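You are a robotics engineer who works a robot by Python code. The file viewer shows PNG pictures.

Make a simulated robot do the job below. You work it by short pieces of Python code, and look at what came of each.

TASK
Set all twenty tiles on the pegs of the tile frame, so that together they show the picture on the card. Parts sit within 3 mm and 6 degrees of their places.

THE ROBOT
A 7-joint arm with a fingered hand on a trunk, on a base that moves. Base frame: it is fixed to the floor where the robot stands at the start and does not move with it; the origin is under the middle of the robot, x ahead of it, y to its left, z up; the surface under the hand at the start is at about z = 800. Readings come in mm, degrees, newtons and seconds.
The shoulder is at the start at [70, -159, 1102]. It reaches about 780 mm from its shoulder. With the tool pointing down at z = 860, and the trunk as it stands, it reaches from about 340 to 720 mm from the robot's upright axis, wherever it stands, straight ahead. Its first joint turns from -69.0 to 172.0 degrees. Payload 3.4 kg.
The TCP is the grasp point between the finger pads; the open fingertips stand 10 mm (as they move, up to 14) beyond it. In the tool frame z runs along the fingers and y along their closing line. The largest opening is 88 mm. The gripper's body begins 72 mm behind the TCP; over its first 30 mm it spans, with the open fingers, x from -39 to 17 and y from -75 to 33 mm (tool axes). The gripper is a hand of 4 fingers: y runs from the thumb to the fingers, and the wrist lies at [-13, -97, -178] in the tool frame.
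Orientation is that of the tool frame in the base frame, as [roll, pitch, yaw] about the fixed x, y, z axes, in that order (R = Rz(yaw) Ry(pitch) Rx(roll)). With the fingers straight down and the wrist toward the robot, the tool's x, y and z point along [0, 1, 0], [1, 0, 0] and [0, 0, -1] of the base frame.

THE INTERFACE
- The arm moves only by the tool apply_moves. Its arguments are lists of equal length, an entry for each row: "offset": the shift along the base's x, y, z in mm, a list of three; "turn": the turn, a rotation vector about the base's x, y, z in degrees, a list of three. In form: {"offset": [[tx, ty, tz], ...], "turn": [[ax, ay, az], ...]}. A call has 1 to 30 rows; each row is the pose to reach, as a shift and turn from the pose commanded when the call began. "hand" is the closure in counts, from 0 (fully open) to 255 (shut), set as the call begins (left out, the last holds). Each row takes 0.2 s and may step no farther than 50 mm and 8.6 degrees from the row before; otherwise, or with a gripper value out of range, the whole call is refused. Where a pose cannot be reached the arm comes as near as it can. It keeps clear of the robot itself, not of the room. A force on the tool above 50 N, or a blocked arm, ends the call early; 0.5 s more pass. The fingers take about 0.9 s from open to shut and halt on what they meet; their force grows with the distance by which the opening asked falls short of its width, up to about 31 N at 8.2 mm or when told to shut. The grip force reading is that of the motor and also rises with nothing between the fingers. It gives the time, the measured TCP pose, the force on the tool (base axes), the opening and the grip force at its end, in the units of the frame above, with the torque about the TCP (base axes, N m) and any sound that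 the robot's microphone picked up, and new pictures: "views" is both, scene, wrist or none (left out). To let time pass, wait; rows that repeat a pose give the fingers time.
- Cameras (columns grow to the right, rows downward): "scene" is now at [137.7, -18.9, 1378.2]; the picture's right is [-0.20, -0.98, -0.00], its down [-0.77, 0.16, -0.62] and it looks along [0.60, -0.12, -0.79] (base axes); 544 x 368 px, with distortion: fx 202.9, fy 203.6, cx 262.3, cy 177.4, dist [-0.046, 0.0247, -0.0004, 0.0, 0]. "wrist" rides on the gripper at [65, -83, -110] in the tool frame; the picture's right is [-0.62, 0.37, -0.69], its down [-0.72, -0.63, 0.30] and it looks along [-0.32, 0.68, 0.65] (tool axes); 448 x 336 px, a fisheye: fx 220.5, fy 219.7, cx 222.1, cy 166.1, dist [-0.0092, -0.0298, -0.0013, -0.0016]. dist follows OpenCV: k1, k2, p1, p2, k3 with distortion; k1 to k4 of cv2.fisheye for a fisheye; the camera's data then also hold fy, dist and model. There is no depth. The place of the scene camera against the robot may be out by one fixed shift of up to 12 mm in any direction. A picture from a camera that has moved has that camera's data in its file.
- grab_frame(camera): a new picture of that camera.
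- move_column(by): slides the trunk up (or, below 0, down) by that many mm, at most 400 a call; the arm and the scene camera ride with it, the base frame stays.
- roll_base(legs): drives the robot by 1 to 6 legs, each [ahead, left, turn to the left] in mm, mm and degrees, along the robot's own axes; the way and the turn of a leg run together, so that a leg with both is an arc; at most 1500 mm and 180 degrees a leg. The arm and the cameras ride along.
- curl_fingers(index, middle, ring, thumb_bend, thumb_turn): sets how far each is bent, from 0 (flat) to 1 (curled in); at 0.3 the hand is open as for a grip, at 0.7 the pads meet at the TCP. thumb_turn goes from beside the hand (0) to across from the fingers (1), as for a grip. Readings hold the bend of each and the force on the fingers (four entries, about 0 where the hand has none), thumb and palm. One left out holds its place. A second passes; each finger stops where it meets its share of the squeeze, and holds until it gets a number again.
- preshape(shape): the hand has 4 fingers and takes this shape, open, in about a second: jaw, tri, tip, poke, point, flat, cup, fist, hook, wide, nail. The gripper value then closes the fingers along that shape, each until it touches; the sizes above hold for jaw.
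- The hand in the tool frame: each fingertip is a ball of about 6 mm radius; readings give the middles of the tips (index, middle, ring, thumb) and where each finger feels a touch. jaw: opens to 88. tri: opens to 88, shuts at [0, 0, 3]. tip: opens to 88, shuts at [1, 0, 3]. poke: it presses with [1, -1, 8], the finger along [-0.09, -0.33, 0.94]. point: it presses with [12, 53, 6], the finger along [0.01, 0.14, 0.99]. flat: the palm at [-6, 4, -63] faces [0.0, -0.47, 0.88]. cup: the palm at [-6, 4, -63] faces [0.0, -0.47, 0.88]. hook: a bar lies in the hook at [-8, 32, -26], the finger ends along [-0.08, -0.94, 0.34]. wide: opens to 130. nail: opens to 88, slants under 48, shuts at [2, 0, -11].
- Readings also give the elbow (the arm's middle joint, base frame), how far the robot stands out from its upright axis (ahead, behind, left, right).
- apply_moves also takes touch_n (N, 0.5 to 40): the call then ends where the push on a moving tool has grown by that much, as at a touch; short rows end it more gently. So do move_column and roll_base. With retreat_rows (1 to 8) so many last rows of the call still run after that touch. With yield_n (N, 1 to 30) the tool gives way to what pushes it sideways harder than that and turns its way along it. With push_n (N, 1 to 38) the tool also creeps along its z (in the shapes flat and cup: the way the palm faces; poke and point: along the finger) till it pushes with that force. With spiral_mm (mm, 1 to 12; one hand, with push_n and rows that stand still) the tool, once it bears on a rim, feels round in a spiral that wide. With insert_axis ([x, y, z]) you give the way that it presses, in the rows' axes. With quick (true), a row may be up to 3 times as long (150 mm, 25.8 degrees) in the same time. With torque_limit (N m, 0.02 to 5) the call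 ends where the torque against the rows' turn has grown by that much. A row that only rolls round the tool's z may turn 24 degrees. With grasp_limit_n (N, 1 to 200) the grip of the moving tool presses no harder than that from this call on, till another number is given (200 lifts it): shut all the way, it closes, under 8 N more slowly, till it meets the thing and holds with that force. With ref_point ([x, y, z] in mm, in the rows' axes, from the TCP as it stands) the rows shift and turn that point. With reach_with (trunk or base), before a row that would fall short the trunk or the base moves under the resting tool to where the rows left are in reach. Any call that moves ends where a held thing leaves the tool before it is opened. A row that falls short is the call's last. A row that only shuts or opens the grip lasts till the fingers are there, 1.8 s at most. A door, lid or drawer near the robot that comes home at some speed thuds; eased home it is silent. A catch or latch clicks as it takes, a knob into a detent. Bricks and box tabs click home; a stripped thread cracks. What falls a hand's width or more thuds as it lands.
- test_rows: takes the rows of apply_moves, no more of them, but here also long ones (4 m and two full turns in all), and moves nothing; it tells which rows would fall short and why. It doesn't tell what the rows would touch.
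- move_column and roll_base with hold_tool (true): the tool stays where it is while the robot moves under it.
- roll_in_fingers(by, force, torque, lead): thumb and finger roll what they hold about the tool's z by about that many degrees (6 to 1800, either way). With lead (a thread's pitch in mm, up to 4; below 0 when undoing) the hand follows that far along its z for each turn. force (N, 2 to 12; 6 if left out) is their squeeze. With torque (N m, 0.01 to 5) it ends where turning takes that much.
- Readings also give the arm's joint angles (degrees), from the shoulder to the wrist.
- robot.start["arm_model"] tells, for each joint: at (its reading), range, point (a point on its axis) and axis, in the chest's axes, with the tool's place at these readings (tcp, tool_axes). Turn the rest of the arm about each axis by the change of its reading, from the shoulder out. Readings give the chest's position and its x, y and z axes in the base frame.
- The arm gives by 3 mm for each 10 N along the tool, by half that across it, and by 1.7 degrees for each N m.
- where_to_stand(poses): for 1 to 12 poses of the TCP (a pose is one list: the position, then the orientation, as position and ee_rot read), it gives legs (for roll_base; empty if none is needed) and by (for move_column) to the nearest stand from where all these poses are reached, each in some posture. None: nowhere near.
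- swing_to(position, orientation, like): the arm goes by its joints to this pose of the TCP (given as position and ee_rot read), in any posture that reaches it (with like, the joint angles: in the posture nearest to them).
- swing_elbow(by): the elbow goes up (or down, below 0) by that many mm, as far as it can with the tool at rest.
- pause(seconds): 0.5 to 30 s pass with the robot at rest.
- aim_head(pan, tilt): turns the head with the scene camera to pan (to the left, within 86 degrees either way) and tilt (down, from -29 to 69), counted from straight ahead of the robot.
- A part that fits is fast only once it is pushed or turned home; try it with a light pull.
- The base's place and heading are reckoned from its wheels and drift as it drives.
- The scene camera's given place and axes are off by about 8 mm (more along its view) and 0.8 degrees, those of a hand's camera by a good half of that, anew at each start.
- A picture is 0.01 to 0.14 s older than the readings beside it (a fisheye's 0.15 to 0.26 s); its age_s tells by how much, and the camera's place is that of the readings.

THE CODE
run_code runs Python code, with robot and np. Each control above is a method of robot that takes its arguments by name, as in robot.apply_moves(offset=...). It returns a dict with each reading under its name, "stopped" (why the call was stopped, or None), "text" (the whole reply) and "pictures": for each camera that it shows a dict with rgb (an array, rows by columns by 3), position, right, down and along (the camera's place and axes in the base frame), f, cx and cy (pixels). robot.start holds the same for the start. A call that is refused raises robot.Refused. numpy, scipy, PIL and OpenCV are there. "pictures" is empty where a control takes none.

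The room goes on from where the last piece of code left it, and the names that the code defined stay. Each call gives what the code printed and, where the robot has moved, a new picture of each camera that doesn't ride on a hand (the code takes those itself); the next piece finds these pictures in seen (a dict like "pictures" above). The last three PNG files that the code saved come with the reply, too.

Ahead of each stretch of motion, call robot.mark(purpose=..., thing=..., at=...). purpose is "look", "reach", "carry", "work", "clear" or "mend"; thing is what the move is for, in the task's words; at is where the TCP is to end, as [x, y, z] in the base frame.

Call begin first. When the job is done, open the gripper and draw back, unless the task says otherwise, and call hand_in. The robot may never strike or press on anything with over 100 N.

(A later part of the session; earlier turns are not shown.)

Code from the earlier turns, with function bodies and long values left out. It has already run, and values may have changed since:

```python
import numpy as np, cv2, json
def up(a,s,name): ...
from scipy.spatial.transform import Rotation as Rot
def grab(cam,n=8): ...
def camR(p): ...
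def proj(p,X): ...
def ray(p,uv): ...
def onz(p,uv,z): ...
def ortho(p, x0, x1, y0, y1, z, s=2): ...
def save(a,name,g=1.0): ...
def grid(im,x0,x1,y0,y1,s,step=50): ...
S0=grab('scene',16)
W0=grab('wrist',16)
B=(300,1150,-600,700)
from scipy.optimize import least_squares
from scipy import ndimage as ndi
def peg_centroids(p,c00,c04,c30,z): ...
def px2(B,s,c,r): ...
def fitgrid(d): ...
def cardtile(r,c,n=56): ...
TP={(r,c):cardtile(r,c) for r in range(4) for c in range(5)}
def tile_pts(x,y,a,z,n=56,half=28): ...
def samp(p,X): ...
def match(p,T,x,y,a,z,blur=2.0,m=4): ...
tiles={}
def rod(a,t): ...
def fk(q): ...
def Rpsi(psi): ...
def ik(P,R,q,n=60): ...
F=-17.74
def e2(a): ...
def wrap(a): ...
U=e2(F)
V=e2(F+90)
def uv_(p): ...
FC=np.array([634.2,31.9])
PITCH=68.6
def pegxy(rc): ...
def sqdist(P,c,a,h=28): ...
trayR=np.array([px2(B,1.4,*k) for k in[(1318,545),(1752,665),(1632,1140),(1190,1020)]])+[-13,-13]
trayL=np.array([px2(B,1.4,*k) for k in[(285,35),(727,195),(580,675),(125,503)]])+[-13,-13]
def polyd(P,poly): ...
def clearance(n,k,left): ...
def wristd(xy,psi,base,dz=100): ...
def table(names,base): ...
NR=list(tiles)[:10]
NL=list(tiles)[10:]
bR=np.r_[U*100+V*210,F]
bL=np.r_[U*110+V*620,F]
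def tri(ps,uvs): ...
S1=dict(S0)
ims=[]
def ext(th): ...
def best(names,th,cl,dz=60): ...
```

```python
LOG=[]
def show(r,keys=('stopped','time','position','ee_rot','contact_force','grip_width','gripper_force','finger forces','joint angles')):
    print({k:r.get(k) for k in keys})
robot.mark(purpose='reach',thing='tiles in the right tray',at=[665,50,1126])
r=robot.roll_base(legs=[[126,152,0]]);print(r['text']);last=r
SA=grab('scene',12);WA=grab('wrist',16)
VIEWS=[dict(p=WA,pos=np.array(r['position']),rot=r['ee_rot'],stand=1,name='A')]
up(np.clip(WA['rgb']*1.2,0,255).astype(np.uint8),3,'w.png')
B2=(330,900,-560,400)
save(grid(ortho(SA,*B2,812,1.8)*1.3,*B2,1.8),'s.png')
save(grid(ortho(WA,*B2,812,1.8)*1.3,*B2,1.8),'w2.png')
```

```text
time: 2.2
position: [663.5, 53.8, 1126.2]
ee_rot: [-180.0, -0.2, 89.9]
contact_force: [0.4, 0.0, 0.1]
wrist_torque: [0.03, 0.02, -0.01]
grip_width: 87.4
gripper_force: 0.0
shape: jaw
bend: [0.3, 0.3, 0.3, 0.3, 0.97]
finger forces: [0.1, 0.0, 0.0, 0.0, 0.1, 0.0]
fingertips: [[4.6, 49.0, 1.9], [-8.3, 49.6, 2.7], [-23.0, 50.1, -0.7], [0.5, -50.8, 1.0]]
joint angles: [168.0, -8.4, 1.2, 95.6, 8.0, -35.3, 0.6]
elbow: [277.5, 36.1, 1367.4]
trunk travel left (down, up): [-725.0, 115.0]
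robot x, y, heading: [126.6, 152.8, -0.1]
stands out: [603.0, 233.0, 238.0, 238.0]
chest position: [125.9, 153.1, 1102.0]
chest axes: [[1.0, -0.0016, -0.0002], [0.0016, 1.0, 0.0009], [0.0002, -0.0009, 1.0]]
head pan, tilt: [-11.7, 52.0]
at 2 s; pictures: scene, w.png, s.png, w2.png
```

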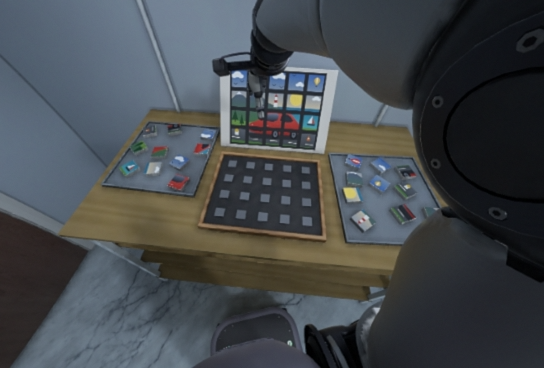

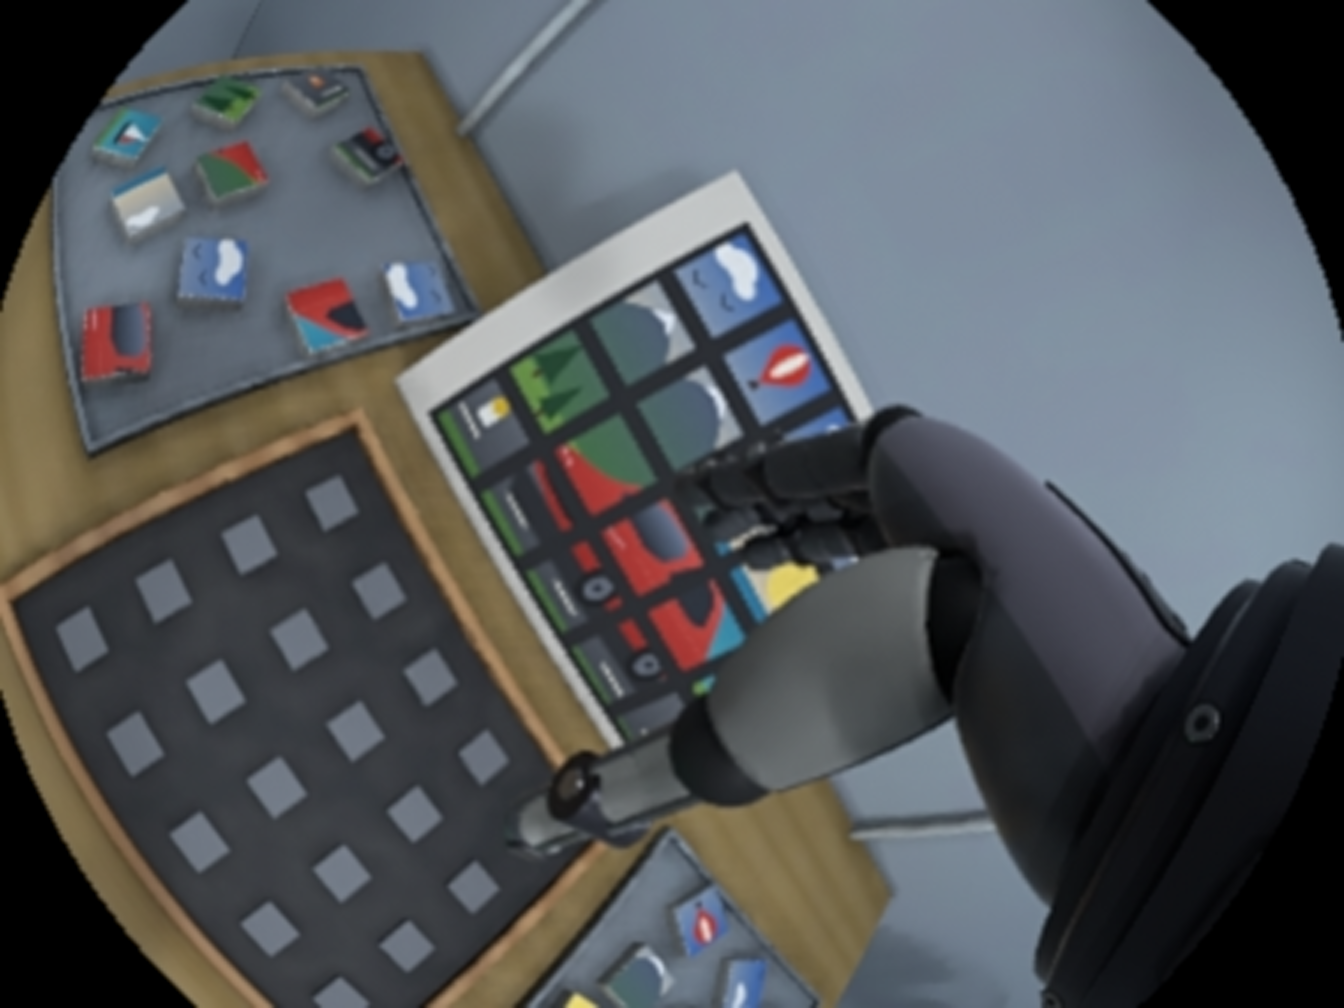

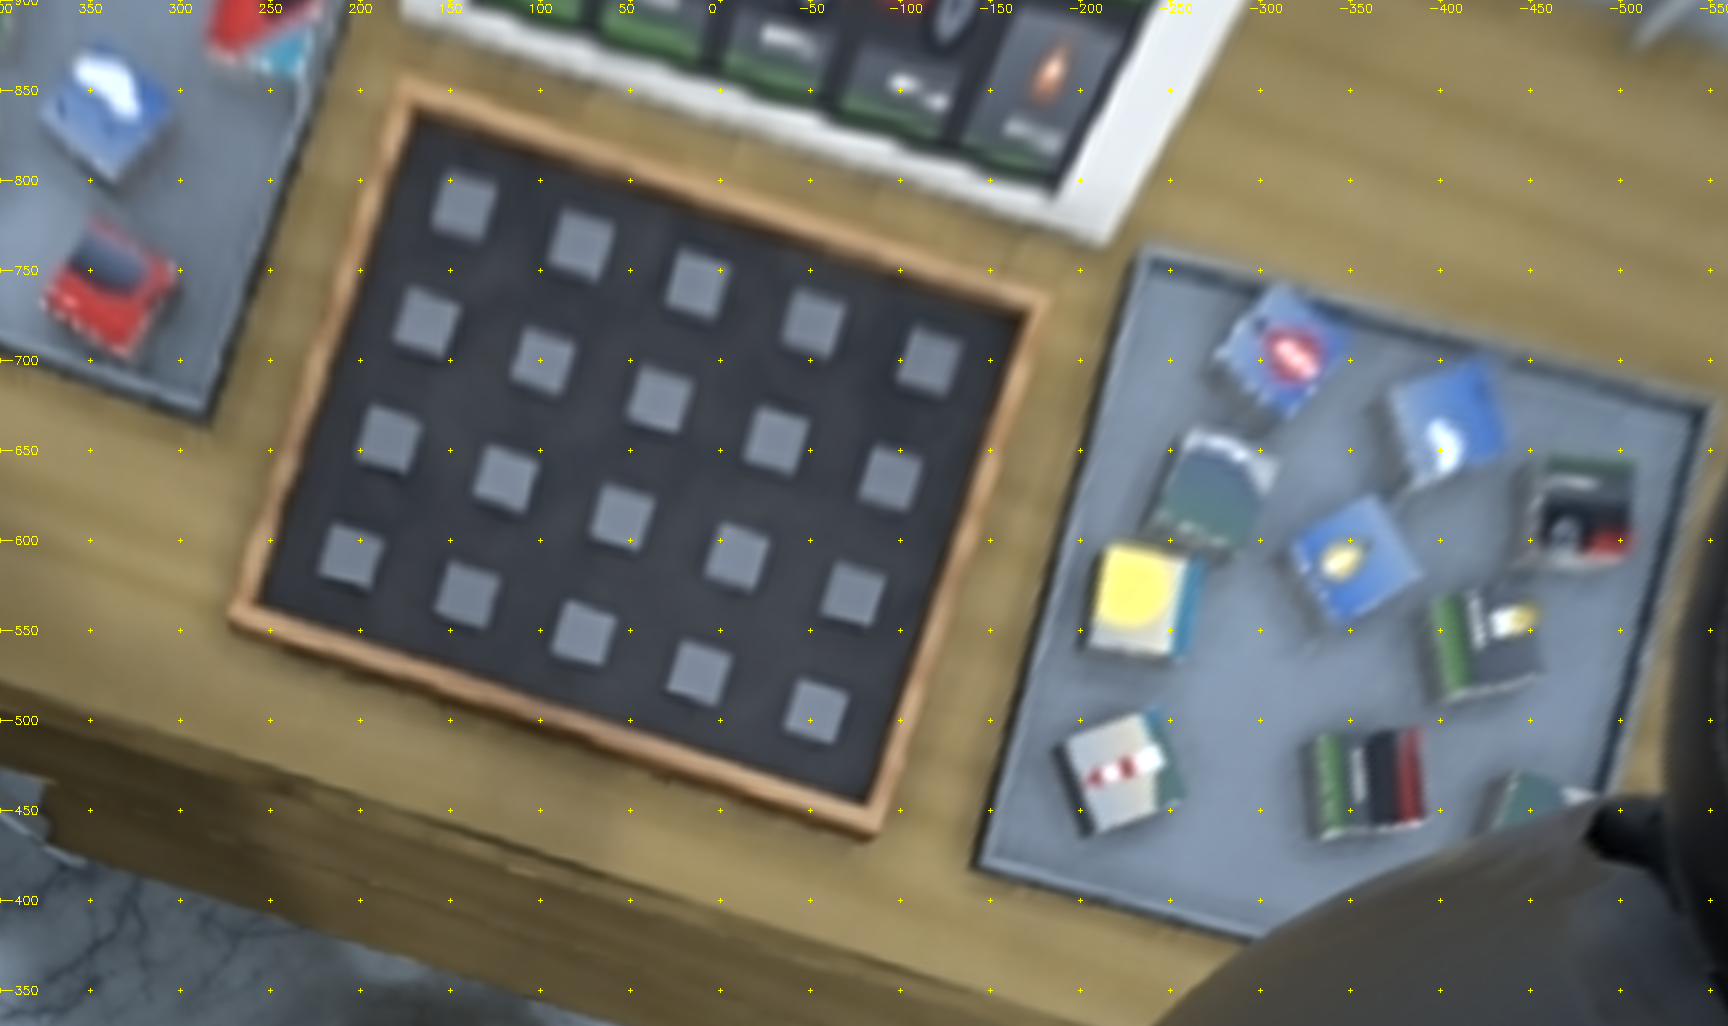

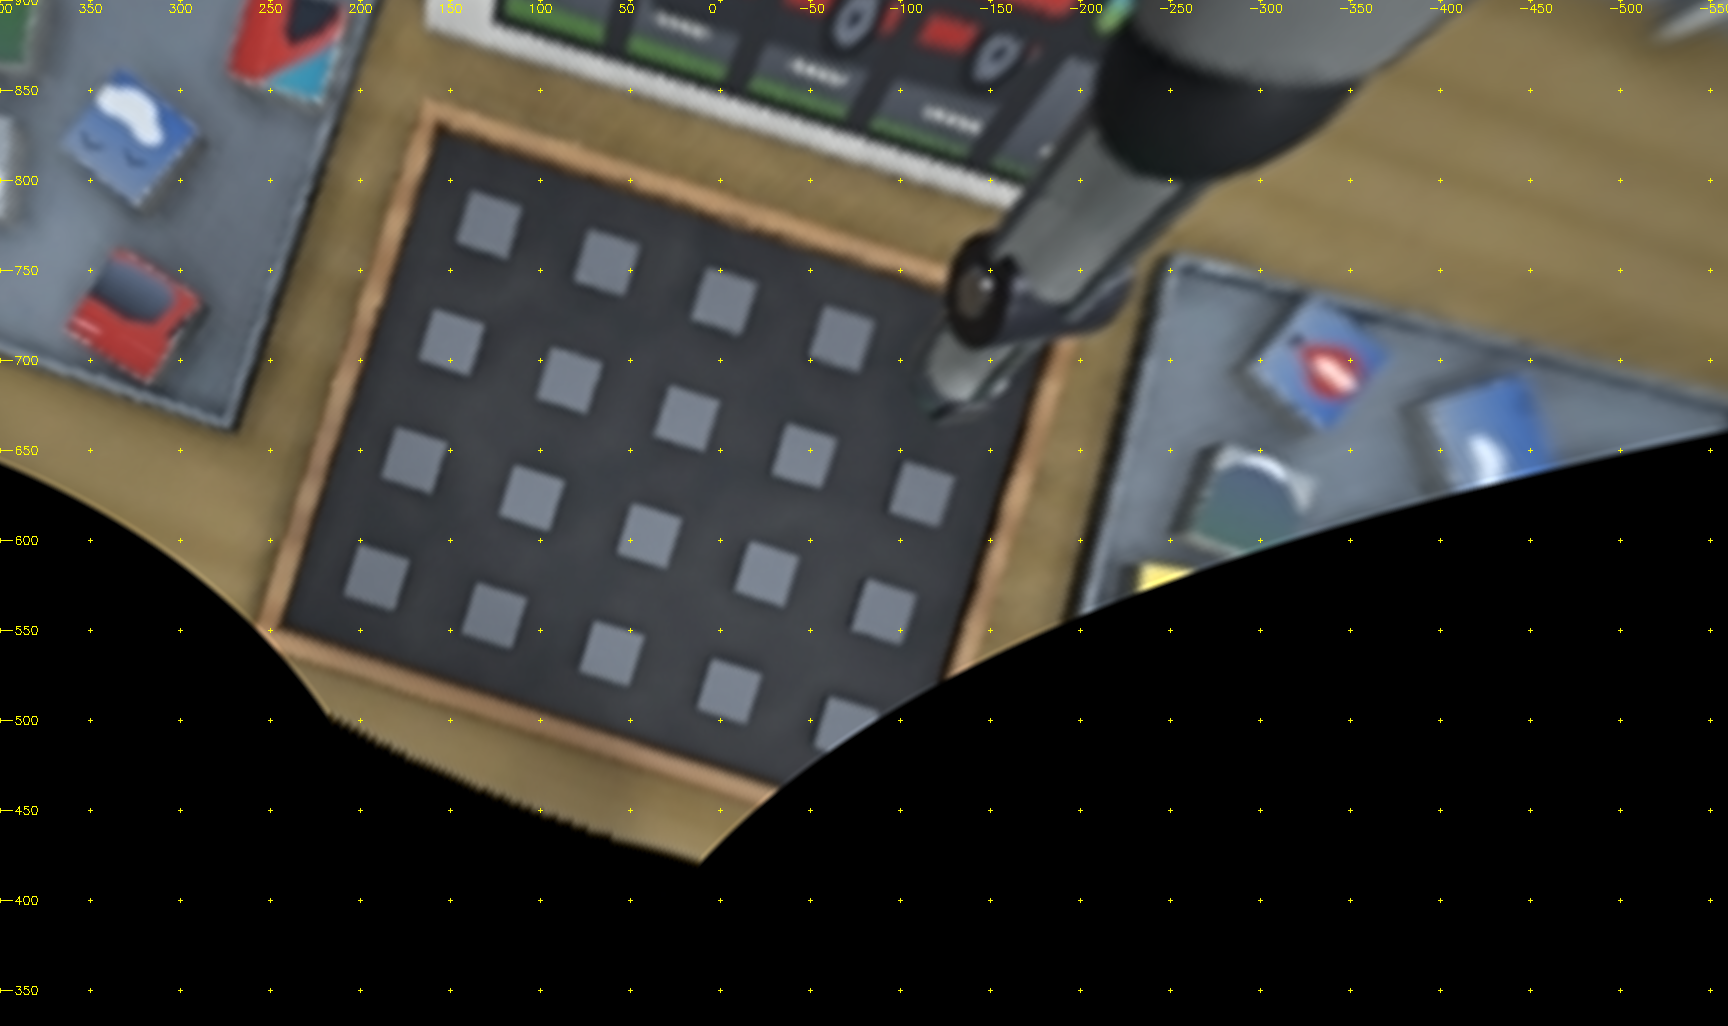

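```python
def Rof(e): return Rot.from_euler('xyz',e,degrees=True).as_matrix()
def psiof(R): return np.degrees(np.arctan2(R[1,1]-R[0,0],R[0,1]+R[1,0]))
CMD=dict(p=np.array(last['position'],float),R=Rof(last['ee_rot']),psi=psiof(Rof(last['ee_rot'])))
def rows_for(poses):
    off=[(np.array(p)-CMD['p']).tolist() for p,R in poses]
    tr=[Rot.from_matrix(R@CMD['R'].T).as_rotvec(degrees=True).tolist() for p,R in poses]
    return off,tr
def path(goal,psi,via=(),vmax=42,wmax=8.0,nmin=2,tilt=None):
    # smooth curve (Bezier with via as control points), eased at both ends
    from math import comb
    C=np.array([CMD['p']]+[np.array(v,float) for v in via]+[np.array(goal,float)]);m=len(C)-1
    t=np.linspace(0,1,400);P=sum(comb(m,i)*(t**i*(1-t)**(m-i))[:,None]*C[i] for i in range(m+1))
    dps=psi-CMD['psi']
    if len(via)>=2:
        d=P[-1,:2]-P[0,:2];w=np.clip((P[:,:2]-P[0,:2])@d/(d@d),0,1);w=np.maximum.accumulate(w)
    else: w=t
    cost=np.r_[0,np.cumsum(np.maximum(np.linalg.norm(np.diff(P,axis=0),axis=1)/vmax,np.abs(np.diff(w)*dps)/wmax)+1e-9)]
    L=cost[-1];n=max(nmin,int(np.ceil(L+1.6)))
    wt=np.ones(n)
    if n>=4: wt[0]=.45;wt[1]=.8;wt[-2]=.75;wt[-1]=.35
    s=np.cumsum(wt)/wt.sum()*L
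    E0=Rot.from_matrix(CMD['R']@Rpsi(CMD['psi']).T).as_rotvec();E1=np.zeros(3) if tilt is None else np.radians(tilt)
    out=[]
    for si in s:
        wi=np.interp(si,cost,w);pi=np.array([np.interp(si,cost,P[:,j]) for j in range(3)])
        out.append((pi,Rot.from_rotvec(E0*(1-wi)+E1*wi).as_matrix()@Rpsi(CMD['psi']+dps*wi)))
    return out
def run(poses,psi=None,test=True,**kw):
    global last
    assert len(poses)<=30,len(poses)
    off,tr=rows_for(poses)
    if test:
        t=robot.test_rows(offset=off,turn=tr)
        if 'every row is in reach' not in t['text']: raise RuntimeError(t['text'])
    r=robot.apply_moves(offset=off,turn=tr,**kw);last=r
    if psi is None: psi=CMD['psi']
    if r['stopped'] or 'push_n' in kw or 'yield_n' in kw:
        R=Rof(r['ee_rot']);CMD.update(p=np.array(r['position'],float),R=poses[-1][1] if abs(psi-CMD['psi'])<1e-6 else R,psi=psi)
    else: CMD.update(p=np.array(poses[-1][0],float),R=poses[-1][1],psi=psi)
    LOG.append((CMD['p'].copy(),CMD['psi'],{k:v for k,v in r.items() if k!='pictures'}))
    return r
def go(goal,psi,via=(),vmax=42,wmax=8.0,nmin=2,tilt=None,**kw): return run(path(goal,psi,via,vmax,wmax,nmin,tilt),psi,**kw)
import time
STAND=1
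def view(name,n=10):
    robot.grab_frame(camera='wrist')
    p=grab('wrist',n);v=dict(p=p,pos=np.array(last['position']),rot=last['ee_rot'],stand=STAND,name=name,tips=np.array(last['fingertips']),q=last['joint angles'],cmd=CMD['p'].copy(),cpsi=CMD['psi']);VIEWS.append(v);return v
t=tiles['bumper'];psi=t['a'];g=np.r_[t['xy']+[0,-3]+5*e2(psi+90),885]
robot.mark(purpose='reach',thing='tile with the car bumper',at=g.tolist())
r=go(g,psi,via=[[520,-250,1050]],hand=45);show(r);print(g,psi,r['fingertips'],r['trunk travel left (down, up)'])
v=view('bumper_h');print(v['p']['sd'])
up(np.clip(v['p']['rgb']*1.2,0,255).astype(np.uint8),3,'w.png')
B3=(380,560,-480,-280)
save(grid(ortho(v['p'],*B3,820,5)*1.3,*B3,5,20),'w2.png')
```

```text
{'stopped': None, 'time': 6.6, 'position': [459.5, -374.3, 887.3], 'ee_rot': [-179.9, 0.0, 5.6], 'contact_force': [-0.1, 0.8, 0.5], 'grip_width': 73.1, 'gripper_force': 0.1, 'finger forces': [0.0, 0.1, 0.0, 0.0, 0.1, 0.1], 'joint angles': [141.8, 115.2, 45.8, 112.2, -144.0, -97.8, 81.4]}
[ 456.57654308 -375.56410999  885.        ] -84.49056639530824 [[4.1, 41.9, 2.5], [-9.6, 41.1, 2.7], [-22.8, 42.8, -0.2], [0.4, -43.9, 3.0]] [-725.0, 115.0]
2.5315573
at 7 s; pictures: scene, w.png, w2.png
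```

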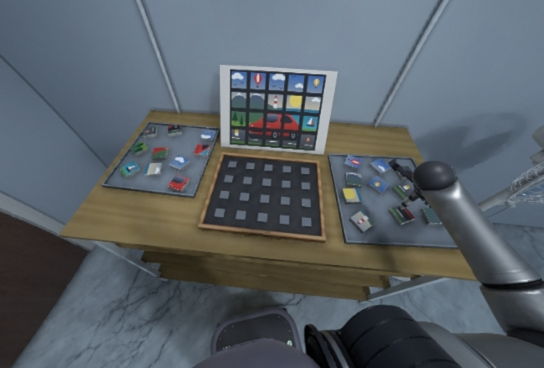

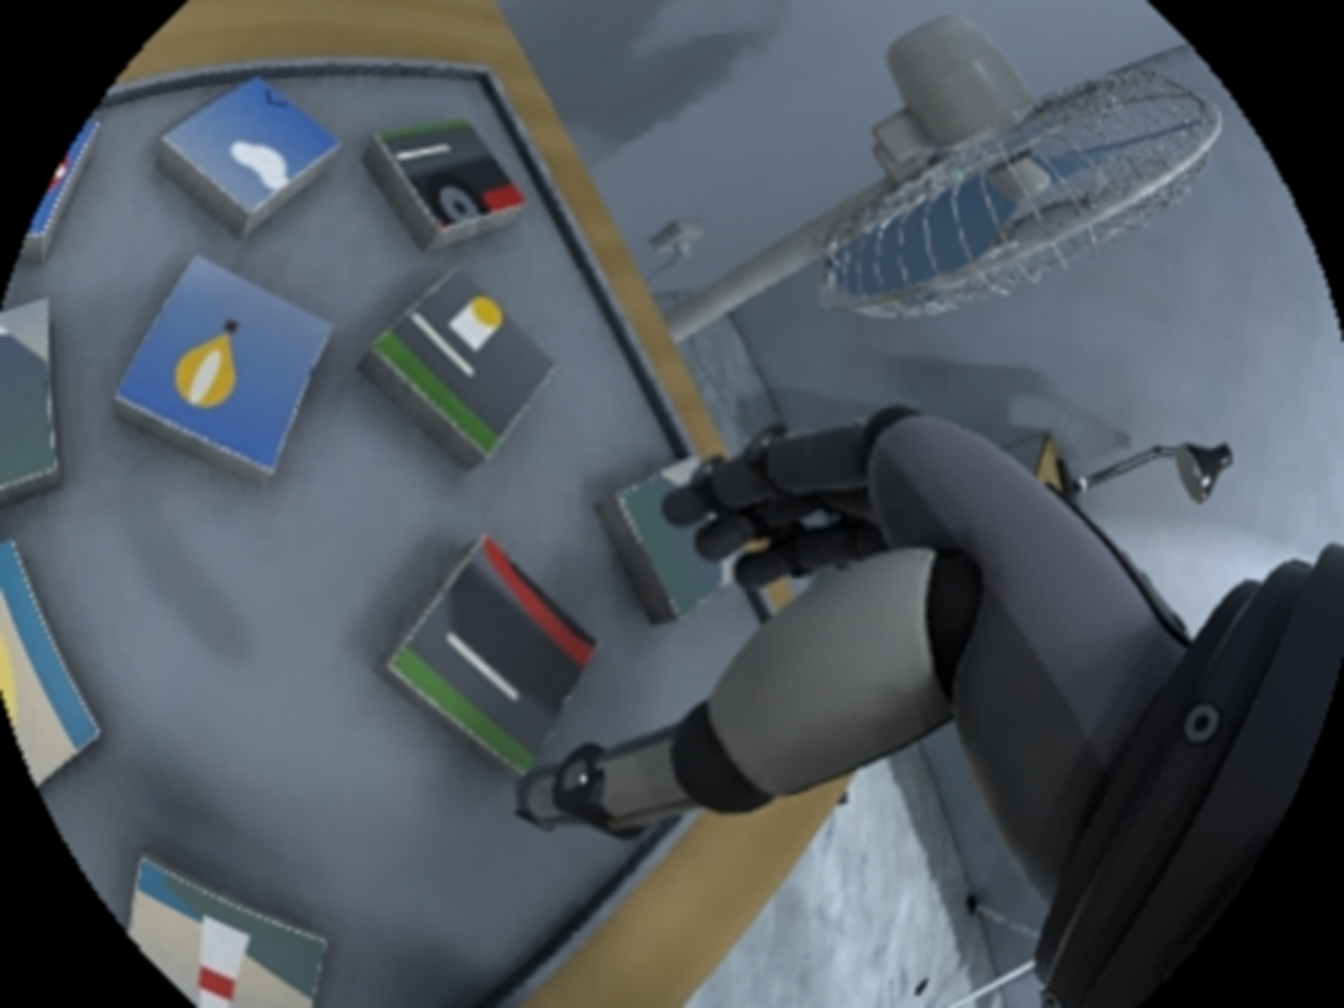

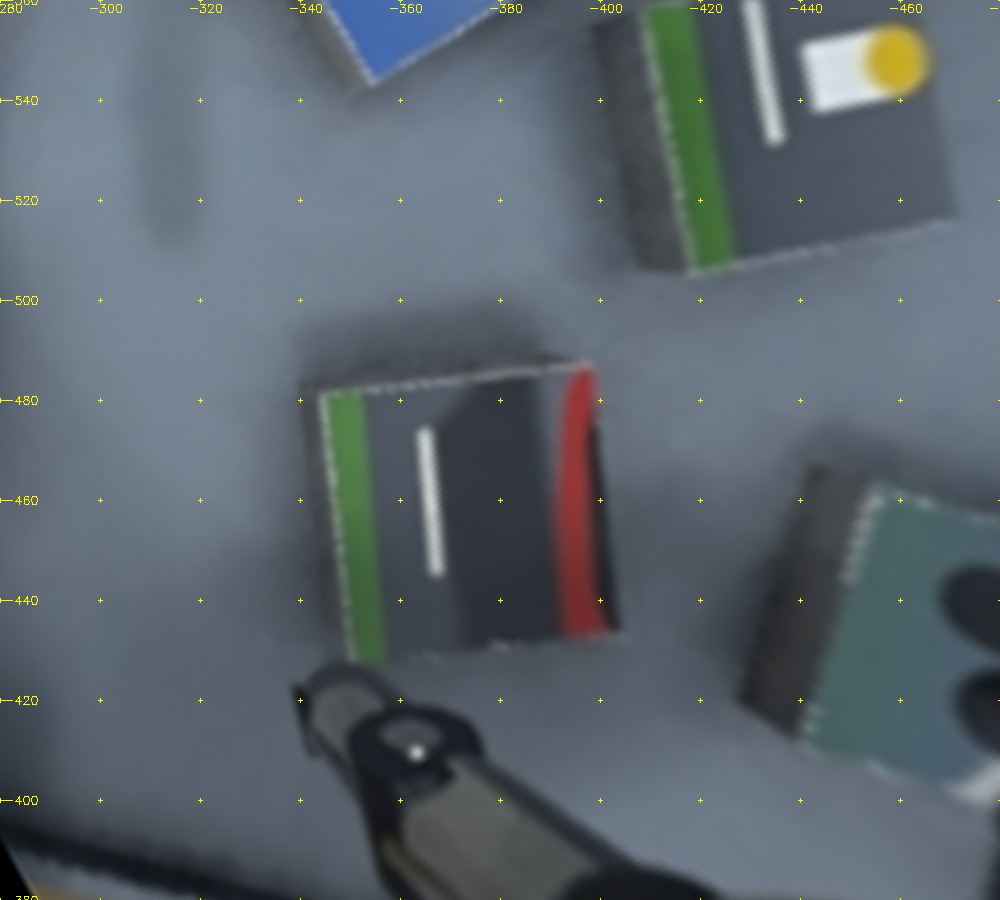

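```python
print(last['elbow'],last['chest position'],last['stands out'])
VIEWS.insert(0,dict(p=W0,pos=np.array(robot.start['position']),rot=robot.start['ee_rot'],stand=0,name='0'))
for v in VIEWS:
    R=Rof(v['rot']);print(v['name'],R.T@(v['p']['position']-v['pos']),(camR(v['p'])@R).round(4).ravel())
def edge_obs(p,c,a,z,half,rng=3.0,nseg=5,frac=.84,mask=None,mode='any',sides=range(4),thr=2.0):
    out=[];d=np.arange(-rng-1.5,rng+1.5+1e-6,.1)
    for s in sides:
        n=e2(a+90*s);t=e2(a+90*s+90);Ls=2*half*frac/nseg
        for j in range(nseg):
            m=-half*frac+Ls*(j+.5);l=m+np.linspace(-Ls/2,Ls/2,15)
            XY=c+n*(half+d)[None,:,None]+t*l[:,None,None];X=np.concatenate([XY,np.full(XY.shape[:2]+(1,),z)],-1)
            uv=proj(p,X)
            if uv.min()<2 or uv[...,0].max()>445 or uv[...,1].max()>333 or np.hypot(uv[...,0]-222,uv[...,1]-166).max()>222: continue
            if mask is not None and mask[uv[...,1].round().astype(int),uv[...,0].round().astype(int)].any(): continue
            pr=samp(p,X).mean(0)
            tang=uv[-1,len(d)//2]-uv[0,len(d)//2];tang/=np.linalg.norm(tang);dn=uv[7,-1]-uv[7,0]
            pxmm=abs(dn[0]*tang[1]-dn[1]*tang[0])/(d[-1]-d[0])
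            g=ndi.gaussian_filter1d(pr,max(1,3/pxmm),axis=0,order=1,mode='nearest')*10/pxmm
            G=np.linalg.norm(g,axis=1) if mode=='any' else np.maximum(-g.sum(1)/1.732,0)
            w=np.abs(d)<=rng;i=np.argmax(G*w*np.exp(-.5*(d/(rng*1.2))**2))
            if G[i]<thr: continue
            x=d[i]
            for it in range(4):
                k=np.maximum(G-.25*G[i],0)*np.exp(-.5*((d-x)*pxmm/1.6)**2);x=(k*d).sum()/k.sum()
            P=np.r_[c+n*(half+x)+t*m,z];out.append((s,proj(p,P),G[i],pxmm))
    return out
def fit_square(p,ob,c,a,z,half,free_half=False):
    UV=np.array([o[1] for o in ob]);S=np.array([o[0] for o in ob]);P=onz(p,UV,z)[:,:2];w=np.array([o[3] for o in ob])
    def res(v):
        n=np.stack([np.cos(np.radians(v[2]+90*S)),np.sin(np.radians(v[2]+90*S))],-1)
        return np.r_[(((P-v[:2])*n).sum(1)-v[3])*w,(v[3]-half)*(0.01 if free_half else 100),(v[:2]-c)*.01]
    o=least_squares(res,[*c,a,half],loss='soft_l1',f_scale=.3);return o.x,np.sqrt(np.mean(o.fun**2))
def find_square(p,c,a,z,half,rngs=(4,2.5,1.5),free_half=False,**kw):
    c=np.array(c,float)
    for rng in rngs:
        ob=edge_obs(p,c,a,z,half,rng,**kw)
        if len(ob)<6: return None
        x,e=fit_square(p,ob,c,a,z,half,free_half);c=x[:2];a=x[2];half=x[3]
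    return x,e,ob
# hand mask (open to 73 mm)
def polymask(polys):
    m=np.zeros((336,448),np.uint8)
    for q in polys: cv2.fillPoly(m,[np.int32(np.array(q)/3)],1)
    return m>0
HM_OPEN=polymask([[(655,495),(700,450),(770,418),(900,400),(1344,540),(1344,1008),(1020,1008),(1020,880),(945,725),(770,815),(700,815),(630,845),(505,865),(495,800),(530,755),(590,735),(670,720),(700,660),(760,600),(690,565),(660,530)]])
v=VIEWS[-1];p=v['p'];im=cv2.resize(np.clip(p['rgb']*1.3,0,255).astype(np.uint8),None,fx=4,fy=4,interpolation=cv2.INTER_CUBIC)
for n in NR:
    t=tiles[n];x,e=match(p,TP[t['rc']],t['xy'][0]+3,t['xy'][1],t['a'],820,blur=1)
    if n in('mountB','mountA','sun','redballoon','lighthouse'): continue
    o=find_square(p,x[:2],x[2],820,27,free_half=True,mask=HM_OPEN,rngs=(2.5,1.5,1.5))
    print(n,x.round(1),round(e,1),o[0].round(2),round(o[1],2),len(o[2]))
    for s,uv,_,_ in o[2]: cv2.circle(im,tuple(np.int32(uv*4+1.5)),2,(255,0,255),-1)
save(im[:1150,:1100],'w.png')
```

```text
[149.2, -265.2, 1016.5] [124.9, 152.8, 1106.5] [409.0, 233.0, 238.0, 591.0]
0 [  65.88357261  -84.4        -109.77069217] [-0.6192  0.3689 -0.6932 -0.7153 -0.6291  0.3042 -0.3239  0.6843  0.6534]
A [  65.64210287  -81.5140205  -109.97153628] [-0.6193  0.3695 -0.6928 -0.7154 -0.6291  0.304  -0.3235  0.6839  0.6539]
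bumper_h [  63.59997414  -84.1857628  -109.45323491] [-0.6213  0.3676 -0.692  -0.7128 -0.6319  0.3044 -0.3253  0.6823  0.6546]
smallcloud [ 658.3 -417.2  -72. ] 5.5 [ 657.84 -416.11  -72.17   27.52] 0.16 20
wheelR [ 612.1 -493.4  176.6] 10.1 [ 611.86 -494.57  177.59   26.33] 0.17 20
yballoon [ 581.3 -363.2  122.8] 11.2 [ 580.51 -363.76  121.28   27.29] 0.16 20
milestone [ 537.  -440.9  -78.7] 11.1 [ 537.42 -439.9   -78.54   26.64] 0.21 20
bumper [ 457.8 -374.6  -84.3] 9.8 [ 457.43 -373.9   -83.64   26.94] 0.22 19
at 7 s; pictures: w.png
```

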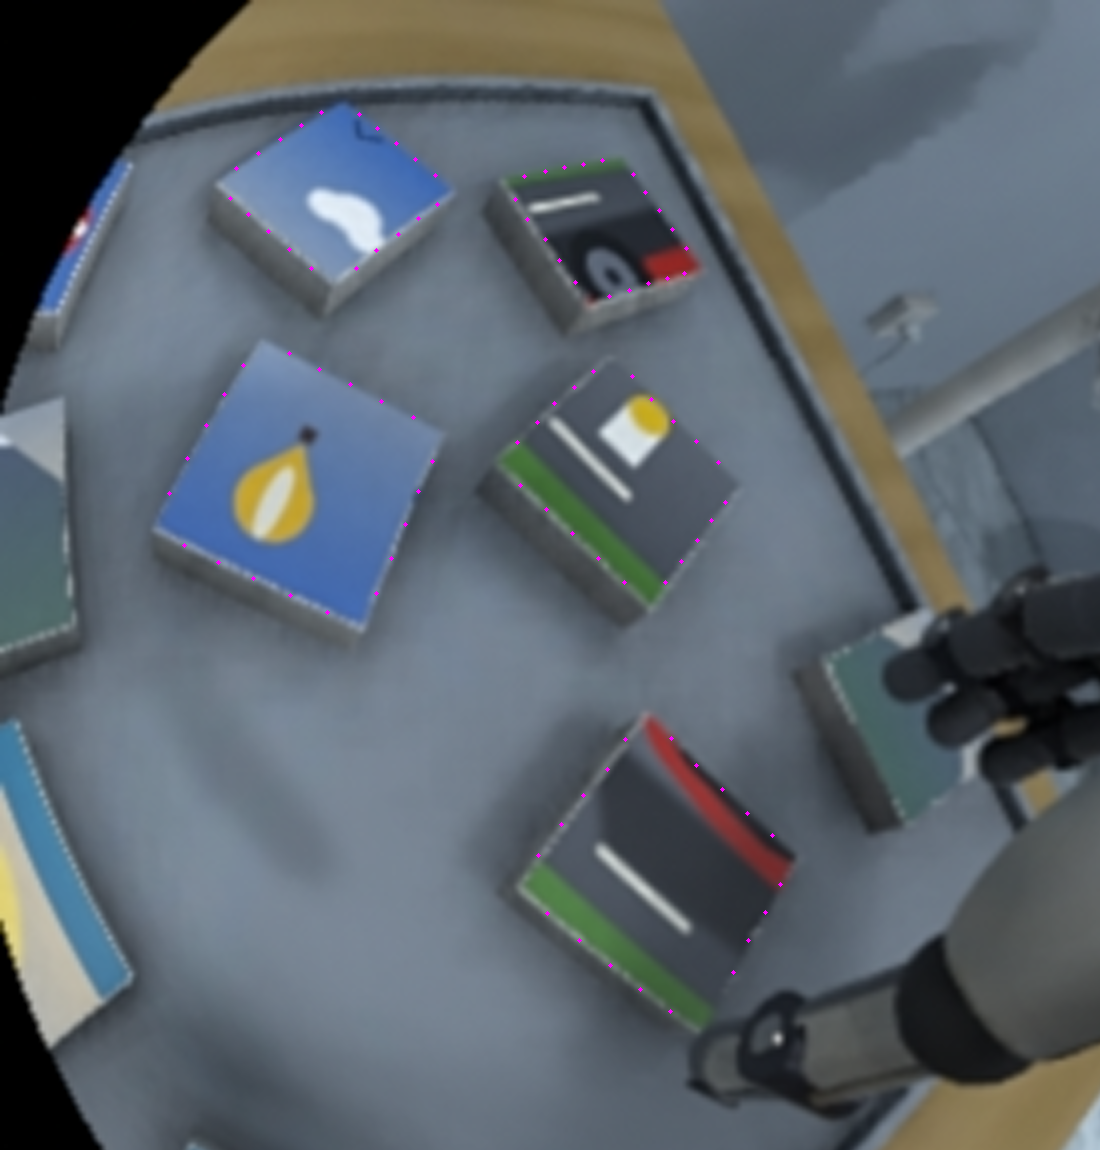

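```python
CAMT=np.array([65,-83,-110.]);CAMR=np.mean([camR(v['p'])@Rof(v['rot']) for v in VIEWS],0);u_,s_,vt_=np.linalg.svd(CAMR);CAMR=u_@vt_
G=dict(he=np.zeros(6),frame=np.array([634.2,31.9,812,F]),pitch=68.6,ph=14.7,th=27.0,tz=820.,stand={0:np.zeros(3),1:np.zeros(3)})
def toolpose(v):
    p=v['p'];R1=Rof(v['rot']);R2=camR(p).T@CAMR
    R=Rot.from_matrix([R1,R2]).mean().as_matrix()
    return (v['pos']+p['position']-R@CAMT)/2,R
def mkcam(p,P,R,he):
    q=dict(p);Rc=CAMR@Rot.from_rotvec(he[3:],degrees=True).as_matrix().T@R.T
    q['position']=P+R@(CAMT+he[:3]);q['right'],q['down'],q['along']=Rc;return q
def stand_apply(P,R,s):
    Z=Rot.from_euler('z',s[2],degrees=True).as_matrix();c=np.array([634,32,0.]);return Z@(P-c)+c+[s[0],s[1],0],Z@R
def vcam(v,g=None,d=None):
    g=g or G;P,R=v['tp'];P,R=stand_apply(P,R,g['stand'][v['stand']])
    d=v.get('d',np.zeros(6)) if d is None else d
    return mkcam(v['p'],P+d[:3],Rot.from_rotvec(d[3:],degrees=True).as_matrix()@R,g['he'])
def pegpos(rc,g=None):
    g=g or G;f=g['frame'];return f[:2]+e2(f[3])*(1.5-rc[0])*g['pitch']+e2(f[3]+90)*(2-rc[1])*g['pitch']
for v in VIEWS: v['tp']=toolpose(v);v['obs']={}
HM_WIDE=ndi.binary_dilation(HM_OPEN,iterations=3)
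for v in VIEWS:
    p=vcam(v);im=cv2.resize(np.clip(p['rgb']*1.3,0,255).astype(np.uint8),None,fx=3,fy=3,interpolation=cv2.INTER_CUBIC)
    if v['name'] in '0A':
        for rc in TP:
            o=find_square(p,pegpos(rc),F,812,14.7,rngs=(3,2),nseg=2,frac=.6,mask=HM_WIDE,mode='bright')
            if o and len(o[2])==8: v['obs'][rc]=o[2]
    names={'0':['lighthouse','milestone','wheelR','windshield','cloudY','rear','yballoon','bumper','smallcloud','sun'],'A':['windshield','cloudY','rear','cloudX','hood','sea','redballoon','boat'],'bumper_h':['smallcloud','wheelR','yballoon','milestone','bumper','lighthouse']}[v['name']]
    for n in names:
        t=tiles[n]
        if 'fine' in t: x=t['fine']
        elif n in('milestone','wheelR','yballoon','bumper','smallcloud'): x=np.array({'smallcloud':[657.84,-416.11,-72.17],'wheelR':[611.86,-494.57,177.59],'yballoon':[580.51,-363.76,121.28],'milestone':[537.42,-439.9,-78.54],'bumper':[457.43,-373.9,-83.64]}[n])
        elif n=='sun': x=np.array([555,-250,80.])
        else: x,e=match(p,TP[t['rc']],*t['xy'],t['a'],820,blur=1.5)
        o=find_square(p,x[:2],x[2],820,27,mask=HM_OPEN,rngs=(3.5,2.5),nseg=4)
        if o:
            print(v['name'],n,np.round(x,1),o[0].round(1),round(o[1],2),len(o[2]))
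            if o[1]<.4: v['obs'][n]=o[2];t.setdefault('fine',o[0][:3])
    for k,ob in v['obs'].items():
        for s,uv,_,_ in ob: cv2.circle(im,tuple(np.int32(uv*3+1)),2,(255,0,255),-1)
    save(im,f"v{v['name']}.png")
```

```text
0 lighthouse [ 462.5 -239.1  110.7] [ 462.3 -239.1  111.5   27. ] 0.2 16
0 milestone [ 537.4 -439.9  -78.5] [ 537.  -439.6  -78.3   27. ] 0.29 16
0 wheelR [ 611.9 -494.6  177.6] [ 610.5 -493.3  178.6   27. ] 0.3 16
0 windshield [722.1 323.6 -32.4] [722.7 323.7 -33.8  27. ] 0.12 16
0 cloudY [818.6 326.4 -39.4] [816.6 326.7 -35.8  27. ] 0.23 16
0 rear [ 870.6  239.9 -106.2] [ 869.6  239.5 -106.9   27. ] 0.11 16
0 yballoon [ 580.5 -363.8  121.3] [ 578.6 -365.5  120.2   27. ] 0.11 9
0 bumper [ 457.4 -373.9  -83.6] [ 455.7 -375.7  -84.8   27. ] 0.23 8
0 sun [ 555. -250.   80.] [ 553.9 -249.4   80.1   27. ] 0.09 8
A windshield [722.7 323.7 -33.8] [722.5 322.1 -32.6  27. ] 0.18 16
A cloudY [816.6 326.7 -35.8] [817.7 323.9 -38.1  27. ] 0.4 16
A rear [ 869.6  239.5 -106.9] [ 870.3  237.6 -106.2   27. ] 0.13 16
A cloudX [958.4 210.5 155.6] [957.9 209.4 155.6  27. ] 0.17 16
A hood [887.3 403.7 170.3] [888.1 404.2 168.2  27. ] 0.22 16
A sea [794.7 418.7 -87.7] [795.4 418.9 -84.7  27. ] 0.4 15
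A redballoon [ 694.8 -326.1 -129.1] [ 695.  -324.4 -128.7   27. ] 0.15 16
A boat [823.9 506.4 -59.4] [823.9 504.9 -55.4  27. ] 0.04 10
bumper_h smallcloud [ 657.8 -416.1  -72.2] [ 658.7 -416.5  -71.8   27. ] 0.37 16
bumper_h wheelR [ 610.5 -493.3  178.6] [ 613.1 -495.3  178.4   27. ] 0.37 16
bumper_h yballoon [ 578.6 -365.5  120.2] [ 581.3 -364.4  121.4   27. ] 0.35 16
bumper_h milestone [ 537.  -439.6  -78.3] [ 538.4 -440.9  -78.4   27. ] 0.27 16
bumper_h bumper [ 455.7 -375.7  -84.8] [ 458.1 -374.7  -83.9   27. ] 0.26 15
at 7 s; pictures: v0.png, vA.png, vbumper_h.png
```

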